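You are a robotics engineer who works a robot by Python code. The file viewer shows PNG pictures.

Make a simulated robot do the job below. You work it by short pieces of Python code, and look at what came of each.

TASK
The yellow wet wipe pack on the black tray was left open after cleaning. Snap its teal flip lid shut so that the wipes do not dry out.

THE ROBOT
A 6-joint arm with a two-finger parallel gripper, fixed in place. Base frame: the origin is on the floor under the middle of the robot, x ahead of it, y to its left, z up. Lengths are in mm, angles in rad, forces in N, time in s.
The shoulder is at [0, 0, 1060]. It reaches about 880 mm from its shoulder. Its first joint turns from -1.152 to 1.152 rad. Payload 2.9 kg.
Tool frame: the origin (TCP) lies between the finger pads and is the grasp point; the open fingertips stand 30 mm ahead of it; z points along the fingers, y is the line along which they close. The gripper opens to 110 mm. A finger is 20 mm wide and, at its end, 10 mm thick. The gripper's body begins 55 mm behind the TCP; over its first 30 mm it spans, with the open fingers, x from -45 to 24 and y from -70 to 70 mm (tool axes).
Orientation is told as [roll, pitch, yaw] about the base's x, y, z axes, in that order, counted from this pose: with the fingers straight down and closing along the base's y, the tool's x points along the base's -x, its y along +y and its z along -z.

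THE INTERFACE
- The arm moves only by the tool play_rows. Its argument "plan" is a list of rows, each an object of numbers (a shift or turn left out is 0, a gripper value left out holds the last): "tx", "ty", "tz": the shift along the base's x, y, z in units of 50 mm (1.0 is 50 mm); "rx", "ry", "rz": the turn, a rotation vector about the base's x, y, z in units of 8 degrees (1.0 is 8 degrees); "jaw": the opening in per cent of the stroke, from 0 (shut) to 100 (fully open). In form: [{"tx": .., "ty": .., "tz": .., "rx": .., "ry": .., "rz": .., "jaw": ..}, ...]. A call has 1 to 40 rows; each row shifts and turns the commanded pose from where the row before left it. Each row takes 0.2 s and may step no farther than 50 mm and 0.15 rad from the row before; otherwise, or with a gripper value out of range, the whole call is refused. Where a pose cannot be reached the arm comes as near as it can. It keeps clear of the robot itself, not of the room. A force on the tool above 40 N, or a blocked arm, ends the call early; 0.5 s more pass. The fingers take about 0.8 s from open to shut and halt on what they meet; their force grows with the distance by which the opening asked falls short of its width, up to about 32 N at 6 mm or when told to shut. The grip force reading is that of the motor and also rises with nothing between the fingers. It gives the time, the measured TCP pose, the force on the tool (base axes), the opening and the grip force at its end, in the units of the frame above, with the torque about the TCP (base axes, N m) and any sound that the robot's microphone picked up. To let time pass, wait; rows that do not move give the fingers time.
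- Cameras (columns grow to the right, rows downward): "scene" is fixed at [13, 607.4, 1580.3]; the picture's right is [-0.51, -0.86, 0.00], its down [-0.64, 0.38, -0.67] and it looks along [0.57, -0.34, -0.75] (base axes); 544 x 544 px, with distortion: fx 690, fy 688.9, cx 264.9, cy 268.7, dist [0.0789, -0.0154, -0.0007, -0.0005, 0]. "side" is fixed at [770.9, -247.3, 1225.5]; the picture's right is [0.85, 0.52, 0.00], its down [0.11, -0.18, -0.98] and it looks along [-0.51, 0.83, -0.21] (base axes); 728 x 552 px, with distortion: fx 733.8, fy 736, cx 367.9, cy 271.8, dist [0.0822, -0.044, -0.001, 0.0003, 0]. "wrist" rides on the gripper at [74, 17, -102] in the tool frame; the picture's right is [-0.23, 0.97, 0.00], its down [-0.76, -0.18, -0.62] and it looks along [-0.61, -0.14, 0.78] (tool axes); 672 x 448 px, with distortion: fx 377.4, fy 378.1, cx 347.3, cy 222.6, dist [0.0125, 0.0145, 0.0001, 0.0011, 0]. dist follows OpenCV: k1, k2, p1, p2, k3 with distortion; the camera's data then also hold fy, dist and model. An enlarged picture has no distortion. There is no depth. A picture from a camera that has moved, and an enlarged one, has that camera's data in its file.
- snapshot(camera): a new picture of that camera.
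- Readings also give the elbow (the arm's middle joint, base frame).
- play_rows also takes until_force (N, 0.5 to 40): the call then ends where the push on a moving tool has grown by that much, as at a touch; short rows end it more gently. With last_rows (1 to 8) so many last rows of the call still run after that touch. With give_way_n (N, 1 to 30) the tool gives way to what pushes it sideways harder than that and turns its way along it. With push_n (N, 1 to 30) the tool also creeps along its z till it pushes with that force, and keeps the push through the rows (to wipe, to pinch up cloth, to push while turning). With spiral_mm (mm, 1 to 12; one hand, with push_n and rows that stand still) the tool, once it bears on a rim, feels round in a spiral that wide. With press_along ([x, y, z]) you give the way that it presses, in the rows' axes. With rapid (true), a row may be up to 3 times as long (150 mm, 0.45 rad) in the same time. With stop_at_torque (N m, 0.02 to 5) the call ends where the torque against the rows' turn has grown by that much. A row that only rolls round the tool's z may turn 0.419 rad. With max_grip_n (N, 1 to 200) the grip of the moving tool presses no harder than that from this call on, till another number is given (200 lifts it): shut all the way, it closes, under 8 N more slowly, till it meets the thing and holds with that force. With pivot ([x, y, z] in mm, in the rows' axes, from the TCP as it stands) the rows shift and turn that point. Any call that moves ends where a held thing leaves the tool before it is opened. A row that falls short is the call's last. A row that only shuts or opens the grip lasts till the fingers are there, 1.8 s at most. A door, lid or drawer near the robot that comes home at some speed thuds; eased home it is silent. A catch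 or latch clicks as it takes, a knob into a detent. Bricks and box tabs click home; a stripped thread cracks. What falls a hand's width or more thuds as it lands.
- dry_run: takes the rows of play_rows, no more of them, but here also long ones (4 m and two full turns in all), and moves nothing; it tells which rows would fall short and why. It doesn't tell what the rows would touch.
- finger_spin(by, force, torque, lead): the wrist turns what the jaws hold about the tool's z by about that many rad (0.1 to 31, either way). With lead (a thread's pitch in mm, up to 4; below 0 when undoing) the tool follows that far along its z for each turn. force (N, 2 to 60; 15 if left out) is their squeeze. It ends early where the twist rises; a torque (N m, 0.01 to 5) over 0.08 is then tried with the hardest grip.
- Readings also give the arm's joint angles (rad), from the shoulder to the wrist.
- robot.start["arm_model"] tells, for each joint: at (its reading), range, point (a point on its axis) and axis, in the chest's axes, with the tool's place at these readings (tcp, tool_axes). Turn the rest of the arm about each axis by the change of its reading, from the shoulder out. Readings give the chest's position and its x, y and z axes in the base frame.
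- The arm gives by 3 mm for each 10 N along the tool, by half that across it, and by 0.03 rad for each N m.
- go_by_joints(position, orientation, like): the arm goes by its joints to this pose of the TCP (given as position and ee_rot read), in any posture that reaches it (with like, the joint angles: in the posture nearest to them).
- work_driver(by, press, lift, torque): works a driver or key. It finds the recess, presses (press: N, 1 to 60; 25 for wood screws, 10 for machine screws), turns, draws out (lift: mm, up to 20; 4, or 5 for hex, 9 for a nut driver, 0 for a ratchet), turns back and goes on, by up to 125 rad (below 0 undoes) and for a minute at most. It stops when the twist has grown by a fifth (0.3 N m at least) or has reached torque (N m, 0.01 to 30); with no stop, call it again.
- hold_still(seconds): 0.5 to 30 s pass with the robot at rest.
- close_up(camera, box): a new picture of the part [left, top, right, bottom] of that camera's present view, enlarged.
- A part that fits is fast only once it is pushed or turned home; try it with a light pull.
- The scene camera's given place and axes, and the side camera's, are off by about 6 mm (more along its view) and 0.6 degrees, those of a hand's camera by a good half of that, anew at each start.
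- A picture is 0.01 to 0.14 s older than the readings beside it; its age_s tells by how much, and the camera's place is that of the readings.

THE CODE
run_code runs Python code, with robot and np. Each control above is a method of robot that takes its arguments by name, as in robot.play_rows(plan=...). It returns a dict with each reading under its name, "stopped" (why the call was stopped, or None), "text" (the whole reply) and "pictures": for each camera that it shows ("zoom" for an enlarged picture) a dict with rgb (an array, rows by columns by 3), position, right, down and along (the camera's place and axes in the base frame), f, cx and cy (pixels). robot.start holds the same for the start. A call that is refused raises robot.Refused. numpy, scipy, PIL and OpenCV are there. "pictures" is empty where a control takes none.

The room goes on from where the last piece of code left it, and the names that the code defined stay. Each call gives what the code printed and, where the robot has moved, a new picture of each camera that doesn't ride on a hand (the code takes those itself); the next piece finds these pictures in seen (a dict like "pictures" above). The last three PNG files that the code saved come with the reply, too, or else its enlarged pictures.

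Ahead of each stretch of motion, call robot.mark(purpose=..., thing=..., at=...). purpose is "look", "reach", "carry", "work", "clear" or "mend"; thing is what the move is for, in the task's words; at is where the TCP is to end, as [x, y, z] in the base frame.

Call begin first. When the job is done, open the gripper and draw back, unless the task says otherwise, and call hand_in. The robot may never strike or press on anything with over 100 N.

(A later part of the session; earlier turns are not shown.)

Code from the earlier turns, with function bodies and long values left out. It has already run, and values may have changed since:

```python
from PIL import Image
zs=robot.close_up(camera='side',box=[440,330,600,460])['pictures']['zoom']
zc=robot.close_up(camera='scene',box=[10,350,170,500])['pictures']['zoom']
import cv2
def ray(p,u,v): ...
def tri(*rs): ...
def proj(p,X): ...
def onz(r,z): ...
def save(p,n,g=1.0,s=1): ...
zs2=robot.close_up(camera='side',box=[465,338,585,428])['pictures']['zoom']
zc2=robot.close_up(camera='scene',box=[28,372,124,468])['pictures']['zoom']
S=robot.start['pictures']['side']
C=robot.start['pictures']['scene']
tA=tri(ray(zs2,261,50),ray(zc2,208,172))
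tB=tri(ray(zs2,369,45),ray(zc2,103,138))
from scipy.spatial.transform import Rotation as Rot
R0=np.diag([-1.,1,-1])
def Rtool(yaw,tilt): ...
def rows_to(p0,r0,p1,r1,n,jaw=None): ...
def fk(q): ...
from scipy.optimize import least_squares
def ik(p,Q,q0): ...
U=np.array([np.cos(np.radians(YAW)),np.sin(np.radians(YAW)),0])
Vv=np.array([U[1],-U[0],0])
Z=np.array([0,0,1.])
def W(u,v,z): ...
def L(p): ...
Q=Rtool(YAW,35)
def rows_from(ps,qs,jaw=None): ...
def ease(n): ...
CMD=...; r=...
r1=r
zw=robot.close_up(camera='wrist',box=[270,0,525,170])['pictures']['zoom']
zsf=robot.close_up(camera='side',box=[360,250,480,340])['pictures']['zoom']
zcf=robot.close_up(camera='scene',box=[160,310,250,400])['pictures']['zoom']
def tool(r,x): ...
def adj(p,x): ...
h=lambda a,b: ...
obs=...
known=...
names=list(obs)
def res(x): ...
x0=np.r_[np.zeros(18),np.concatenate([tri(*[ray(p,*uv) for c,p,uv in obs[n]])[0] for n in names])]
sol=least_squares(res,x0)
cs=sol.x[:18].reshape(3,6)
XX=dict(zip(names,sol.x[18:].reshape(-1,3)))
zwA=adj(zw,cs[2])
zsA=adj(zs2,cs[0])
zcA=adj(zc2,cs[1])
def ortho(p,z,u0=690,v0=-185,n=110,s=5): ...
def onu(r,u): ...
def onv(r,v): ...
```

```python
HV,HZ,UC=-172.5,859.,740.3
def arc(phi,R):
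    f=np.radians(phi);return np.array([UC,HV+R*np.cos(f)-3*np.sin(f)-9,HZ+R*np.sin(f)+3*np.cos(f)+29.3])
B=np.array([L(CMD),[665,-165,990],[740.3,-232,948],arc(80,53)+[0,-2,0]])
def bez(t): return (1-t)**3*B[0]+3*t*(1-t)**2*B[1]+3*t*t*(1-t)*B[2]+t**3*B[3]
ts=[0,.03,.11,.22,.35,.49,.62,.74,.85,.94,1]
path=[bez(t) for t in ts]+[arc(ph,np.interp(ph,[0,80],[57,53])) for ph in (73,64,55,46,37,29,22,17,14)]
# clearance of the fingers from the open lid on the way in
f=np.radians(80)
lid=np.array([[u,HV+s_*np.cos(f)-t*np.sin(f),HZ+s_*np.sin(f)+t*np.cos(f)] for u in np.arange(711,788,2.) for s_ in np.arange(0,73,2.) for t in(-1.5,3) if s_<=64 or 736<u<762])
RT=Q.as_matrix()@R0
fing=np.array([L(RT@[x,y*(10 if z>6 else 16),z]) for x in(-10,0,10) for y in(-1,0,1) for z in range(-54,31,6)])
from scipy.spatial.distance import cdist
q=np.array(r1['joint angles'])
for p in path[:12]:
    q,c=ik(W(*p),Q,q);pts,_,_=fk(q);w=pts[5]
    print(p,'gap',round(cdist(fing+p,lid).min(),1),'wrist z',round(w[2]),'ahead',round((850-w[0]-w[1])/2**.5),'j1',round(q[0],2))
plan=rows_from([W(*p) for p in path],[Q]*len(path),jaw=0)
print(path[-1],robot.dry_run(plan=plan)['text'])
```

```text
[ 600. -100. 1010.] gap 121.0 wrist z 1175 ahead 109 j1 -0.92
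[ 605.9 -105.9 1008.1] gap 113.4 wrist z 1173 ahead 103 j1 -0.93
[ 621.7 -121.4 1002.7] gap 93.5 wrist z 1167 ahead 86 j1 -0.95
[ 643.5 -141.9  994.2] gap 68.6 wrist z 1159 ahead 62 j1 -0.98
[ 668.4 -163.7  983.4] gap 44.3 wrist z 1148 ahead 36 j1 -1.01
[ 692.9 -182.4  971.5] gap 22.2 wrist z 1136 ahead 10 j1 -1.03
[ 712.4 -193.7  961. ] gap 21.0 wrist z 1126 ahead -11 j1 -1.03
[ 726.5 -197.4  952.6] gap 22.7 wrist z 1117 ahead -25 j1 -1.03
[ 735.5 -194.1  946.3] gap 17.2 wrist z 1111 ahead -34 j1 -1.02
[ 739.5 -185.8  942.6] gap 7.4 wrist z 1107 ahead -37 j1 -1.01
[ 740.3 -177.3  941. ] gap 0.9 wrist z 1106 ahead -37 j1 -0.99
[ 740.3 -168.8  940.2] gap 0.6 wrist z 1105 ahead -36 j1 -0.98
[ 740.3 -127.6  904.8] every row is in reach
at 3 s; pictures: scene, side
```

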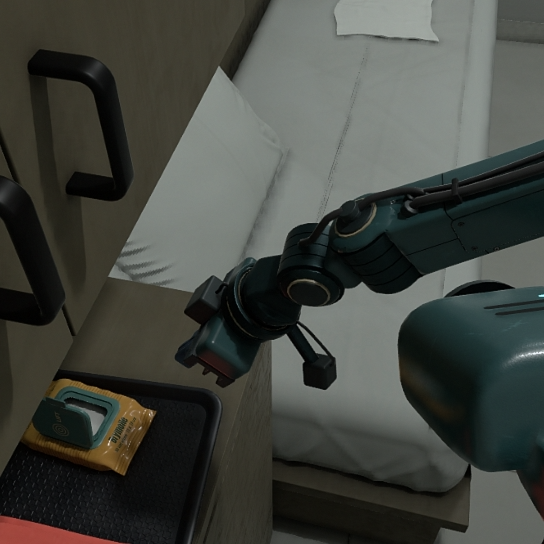

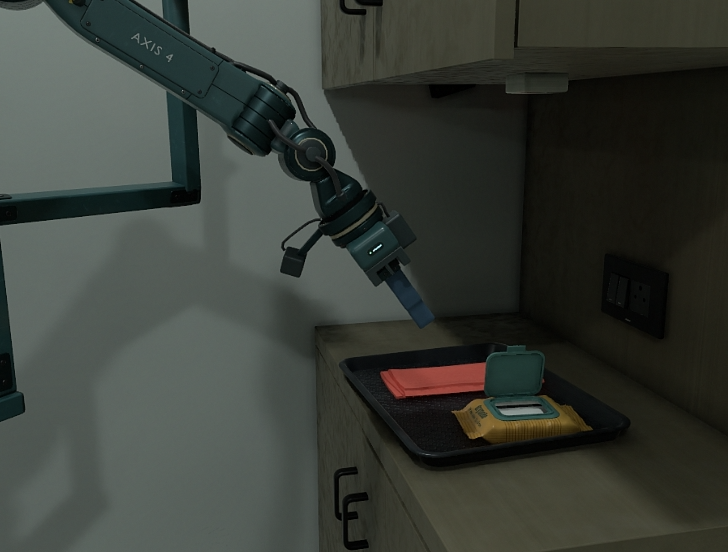

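```python
robot.mark(purpose='reach',thing='teal flip lid of the wet wipe pack',at=[float(x) for x in W(*path[9])])
r=robot.play_rows(plan=plan[:9]);print(r['text'],L(r['position']))
w2=robot.snapshot(camera='wrist')['pictures']['wrist']
if not r['stopped'] and np.linalg.norm(L(r['position'])-path[9])<4:
    robot.mark(purpose='work',thing='teal flip lid of the wet wipe pack',at=[float(x) for x in W(*path[-1])])
    r=robot.play_rows(plan=plan[9:]);print(r['text'],L(r['position']))
w3=robot.snapshot(camera='wrist')['pictures']['wrist']
z3=robot.close_up(camera='side',box=[440,340,600,460])['pictures']['zoom']
save(w2,'w2',.7);save(w3,'w3',.7,1.5);save(z3,'z3',.7)
```

```text
time: 5.3
position: [448.5, 617.1, 940.5]
ee_rot: [0.001, -0.611, 0.701]
contact_force: [0.2, 0.1, -0.2]
wrist_torque: [0.03, 0.01, 0.02]
opening: 0.2
finger_force: 25.1
joint angles: [-1.005, 1.155, 0.0, 0.754, 0.211, 0.632, 0.126]
elbow: [187.5, 294.1, 1181.8]
joints allow a turn about the tool's z of: [2.793, -3.142]
chest position: [0.3, -0.0, 1059.7]
chest axes: [[1.0, 0.0, 0.0], [0.0, 1.0, 0.0], [0.0, 0.0, 1.0]] [ 740.2 -184.4  940.5]
time: 7.8
position: [486.3, 572.8, 905.5]
ee_rot: [0.002, -0.613, 0.701]
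contact_force: [-0.1, 0.0, 0.4]
wrist_torque: [-0.03, -0.01, 0.02]
opening: 0.2
finger_force: 24.4
joint angles: [-0.909, 1.145, 0.0, 0.897, 0.133, 0.494, 0.108]
elbow: [215.0, 272.7, 1184.0]
joints allow a turn about the tool's z of: [2.793, -2.967]
chest position: [0.3, -0.0, 1059.7]
chest axes: [[1.0, 0.0, 0.0], [0.0, 1.0, 0.0], [0.0, 0.0, 1.0]] [ 740.7 -126.2  905.5]
at 8 s; pictures: scene, side, w2.png, w3.png, z3.png
```

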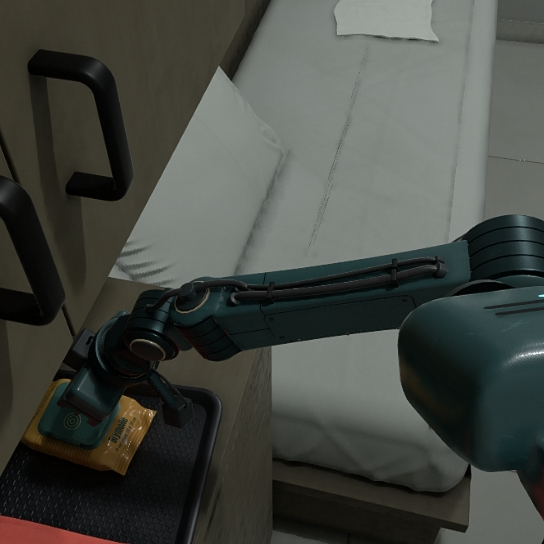

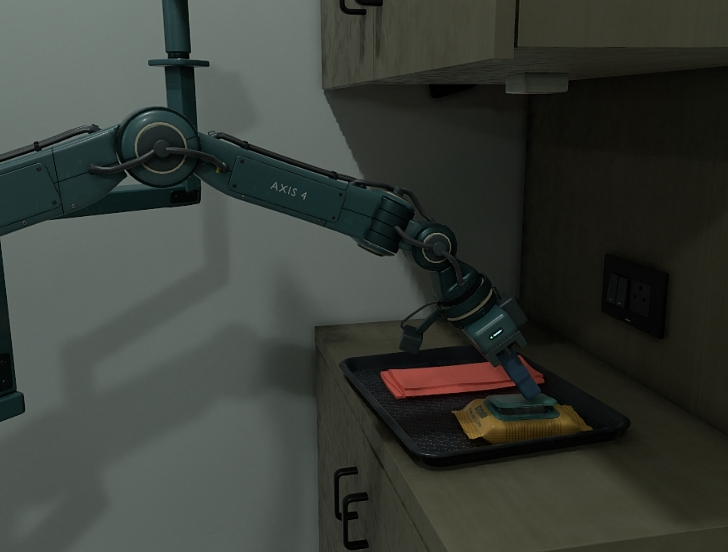

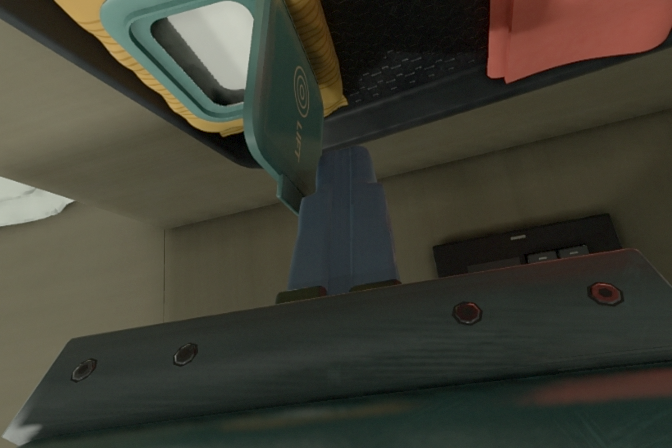

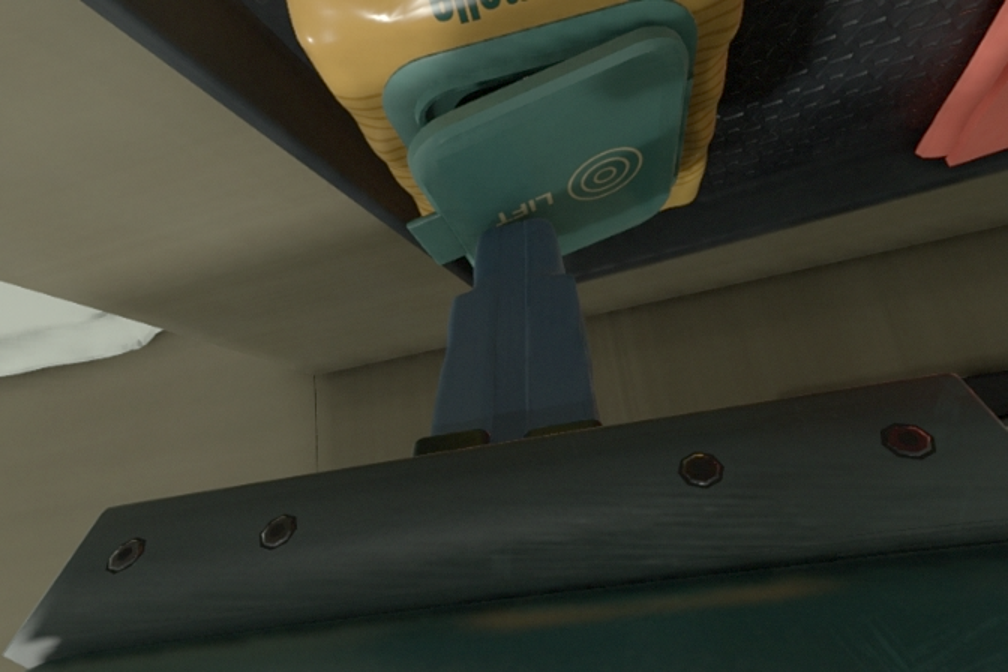

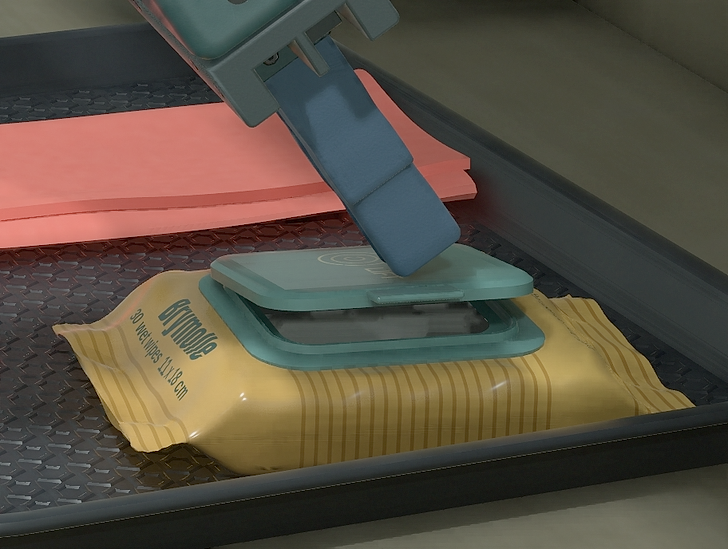

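```python
p=path[-1]
pp=[p]+[np.array([UC,v,z]) for v,z in [(-126.8,901),(-126.2,897),(-126,894),(-126,892),(-126,890.5),(-126,889),(-126,887.5),(-126,886),(-126,884.5),(-126,883),(-126,881.5)]]
robot.mark(purpose='work',thing='teal flip lid of the wet wipe pack',at=[float(x) for x in W(UC,-126,889)])
r=robot.play_rows(plan=rows_from([W(*x) for x in pp],[Q]*len(pp),jaw=0),until_force=18);print(r['text'],L(r['position']))
w4=robot.snapshot(camera='wrist')['pictures']['wrist']
z4=robot.close_up(camera='side',box=[465,360,585,450])['pictures']['zoom']
save(w4,'w4',.7,1.5);save(z4,'z4',.7)
```

```text
time: 10.3
position: [486.9, 572.7, 892.5]
ee_rot: [0.004, -0.629, 0.697]
contact_force: [0.4, -1.7, 15.1]
wrist_torque: [0.06, -0.12, -0.05]
opening: 0.2
finger_force: 24.9
joint angles: [-0.909, 1.161, 0.0, 0.913, 0.133, 0.449, 0.113]
elbow: [213.2, 274.0, 1179.9]
joints allow a turn about the tool's z of: [2.793, -2.967]
chest position: [0.1, -0.2, 1059.7]
chest axes: [[1.0, 0.0, 0.0002], [0.0, 1.0, 0.0003], [-0.0002, -0.0003, 1.0]]
heard: click [ 741.1 -125.7  892.5]
at 10 s; pictures: scene, side, w4.png, z4.png
```

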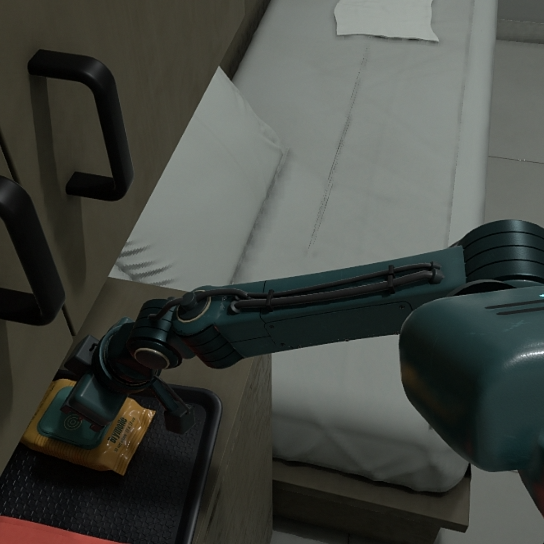

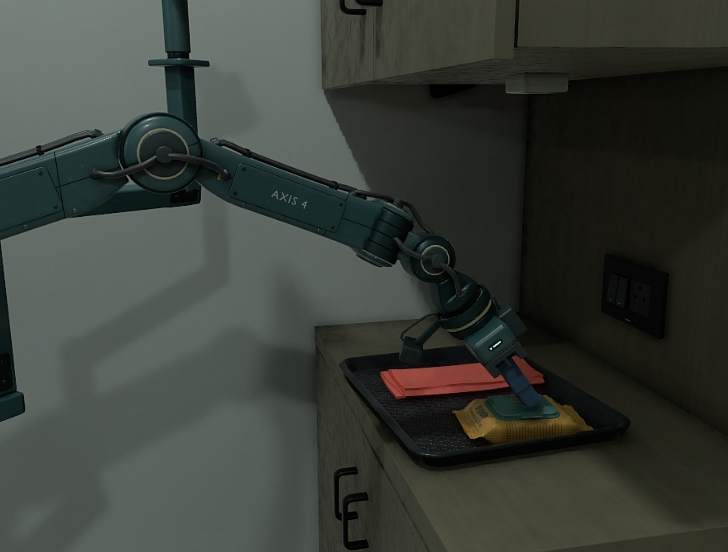

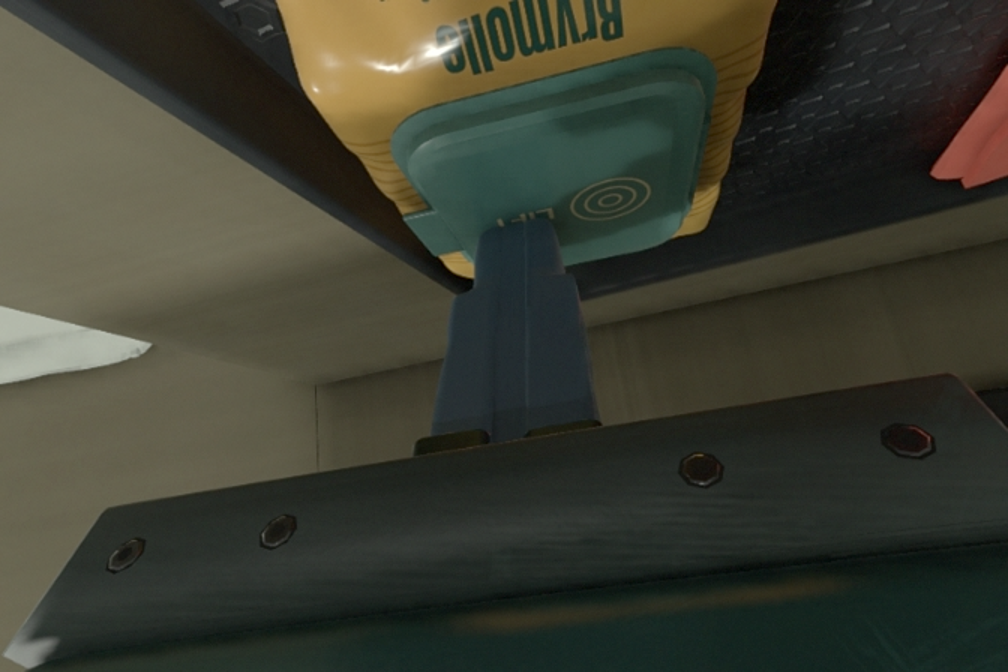

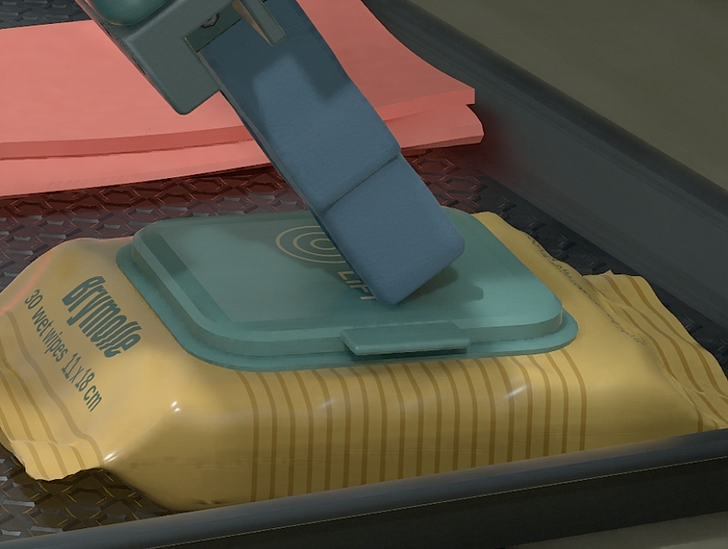

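```python
B=np.array([pp[-1],[UC,-126,950],[670,-115,975],[605,-105,995]])
back=[bez(t) for t in ease(9)]
robot.mark(purpose='clear',thing='teal flip lid of the wet wipe pack',at=[float(x) for x in W(*back[-1])])
r=robot.play_rows(plan=rows_from([W(*x) for x in back],[Q]*len(back),jaw=[0,0,0,35,70,100,100,100,100]));print(r['text'],L(r['position']))
z5=robot.close_up(camera='side',box=[440,330,600,460])['pictures']['zoom']
c5=robot.close_up(camera='scene',box=[10,350,170,500])['pictures']['zoom']
z6=robot.close_up(camera='side',box=[465,360,585,450])['pictures']['zoom']
save(z5,'z5',1);save(c5,'c5',1);save(z6,'z6',.7)
```

```text
time: 12.4
position: [395.3, 468.9, 995.8]
ee_rot: [-0.001, -0.608, 0.704]
contact_force: [0.9, -0.3, 0.2]
wrist_torque: [-0.01, 0.03, -0.01]
opening: 109.7
finger_force: 0.1
joint angles: [-0.927, 0.639, 0.0, 1.625, 0.134, 0.279, 0.147]
elbow: [145.0, 193.1, 1337.1]
joints allow a turn about the tool's z of: [2.793, -3.142]
chest position: [0.3, -0.0, 1059.7]
chest axes: [[1.0, 0.0, 0.0], [0.0, 1.0, 0.0], [0.0, 0.0, 1.0]] [ 604.2 -105.1  995.8]
at 12 s; pictures: scene, side, z5.png, c5.png, z6.png
```

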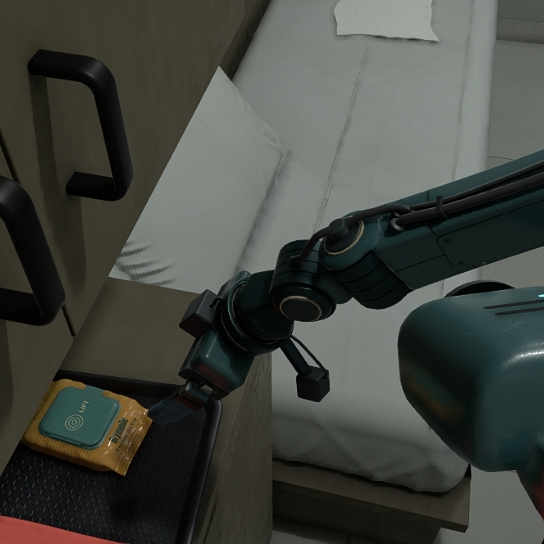

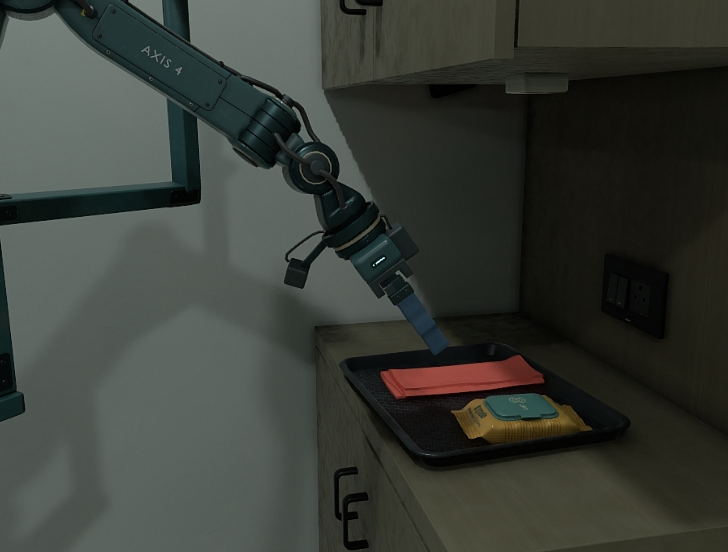

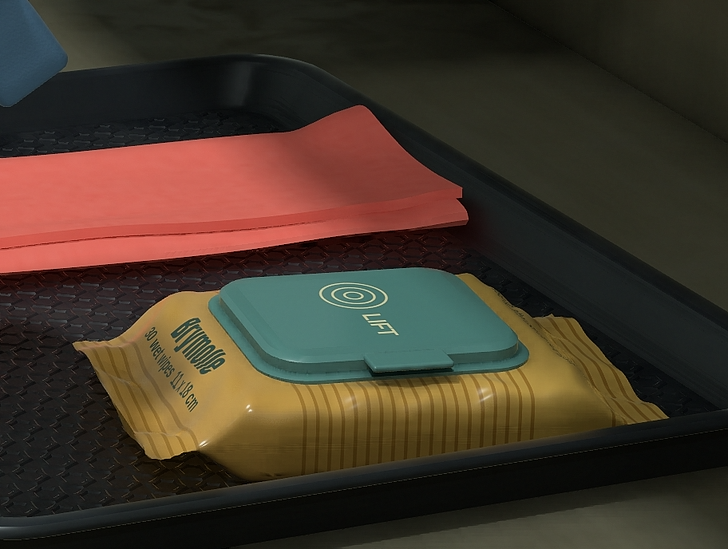

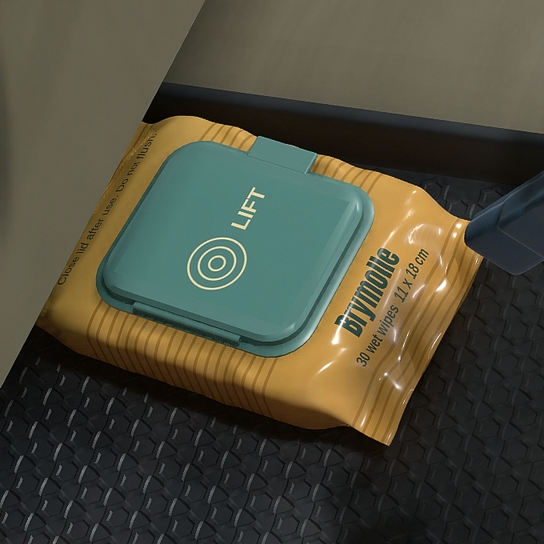

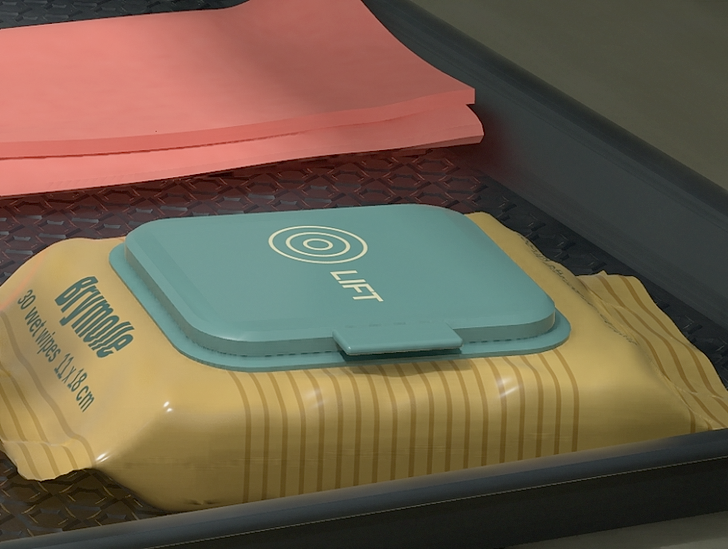

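Request:
hand_in()

```text
Handed in.
```

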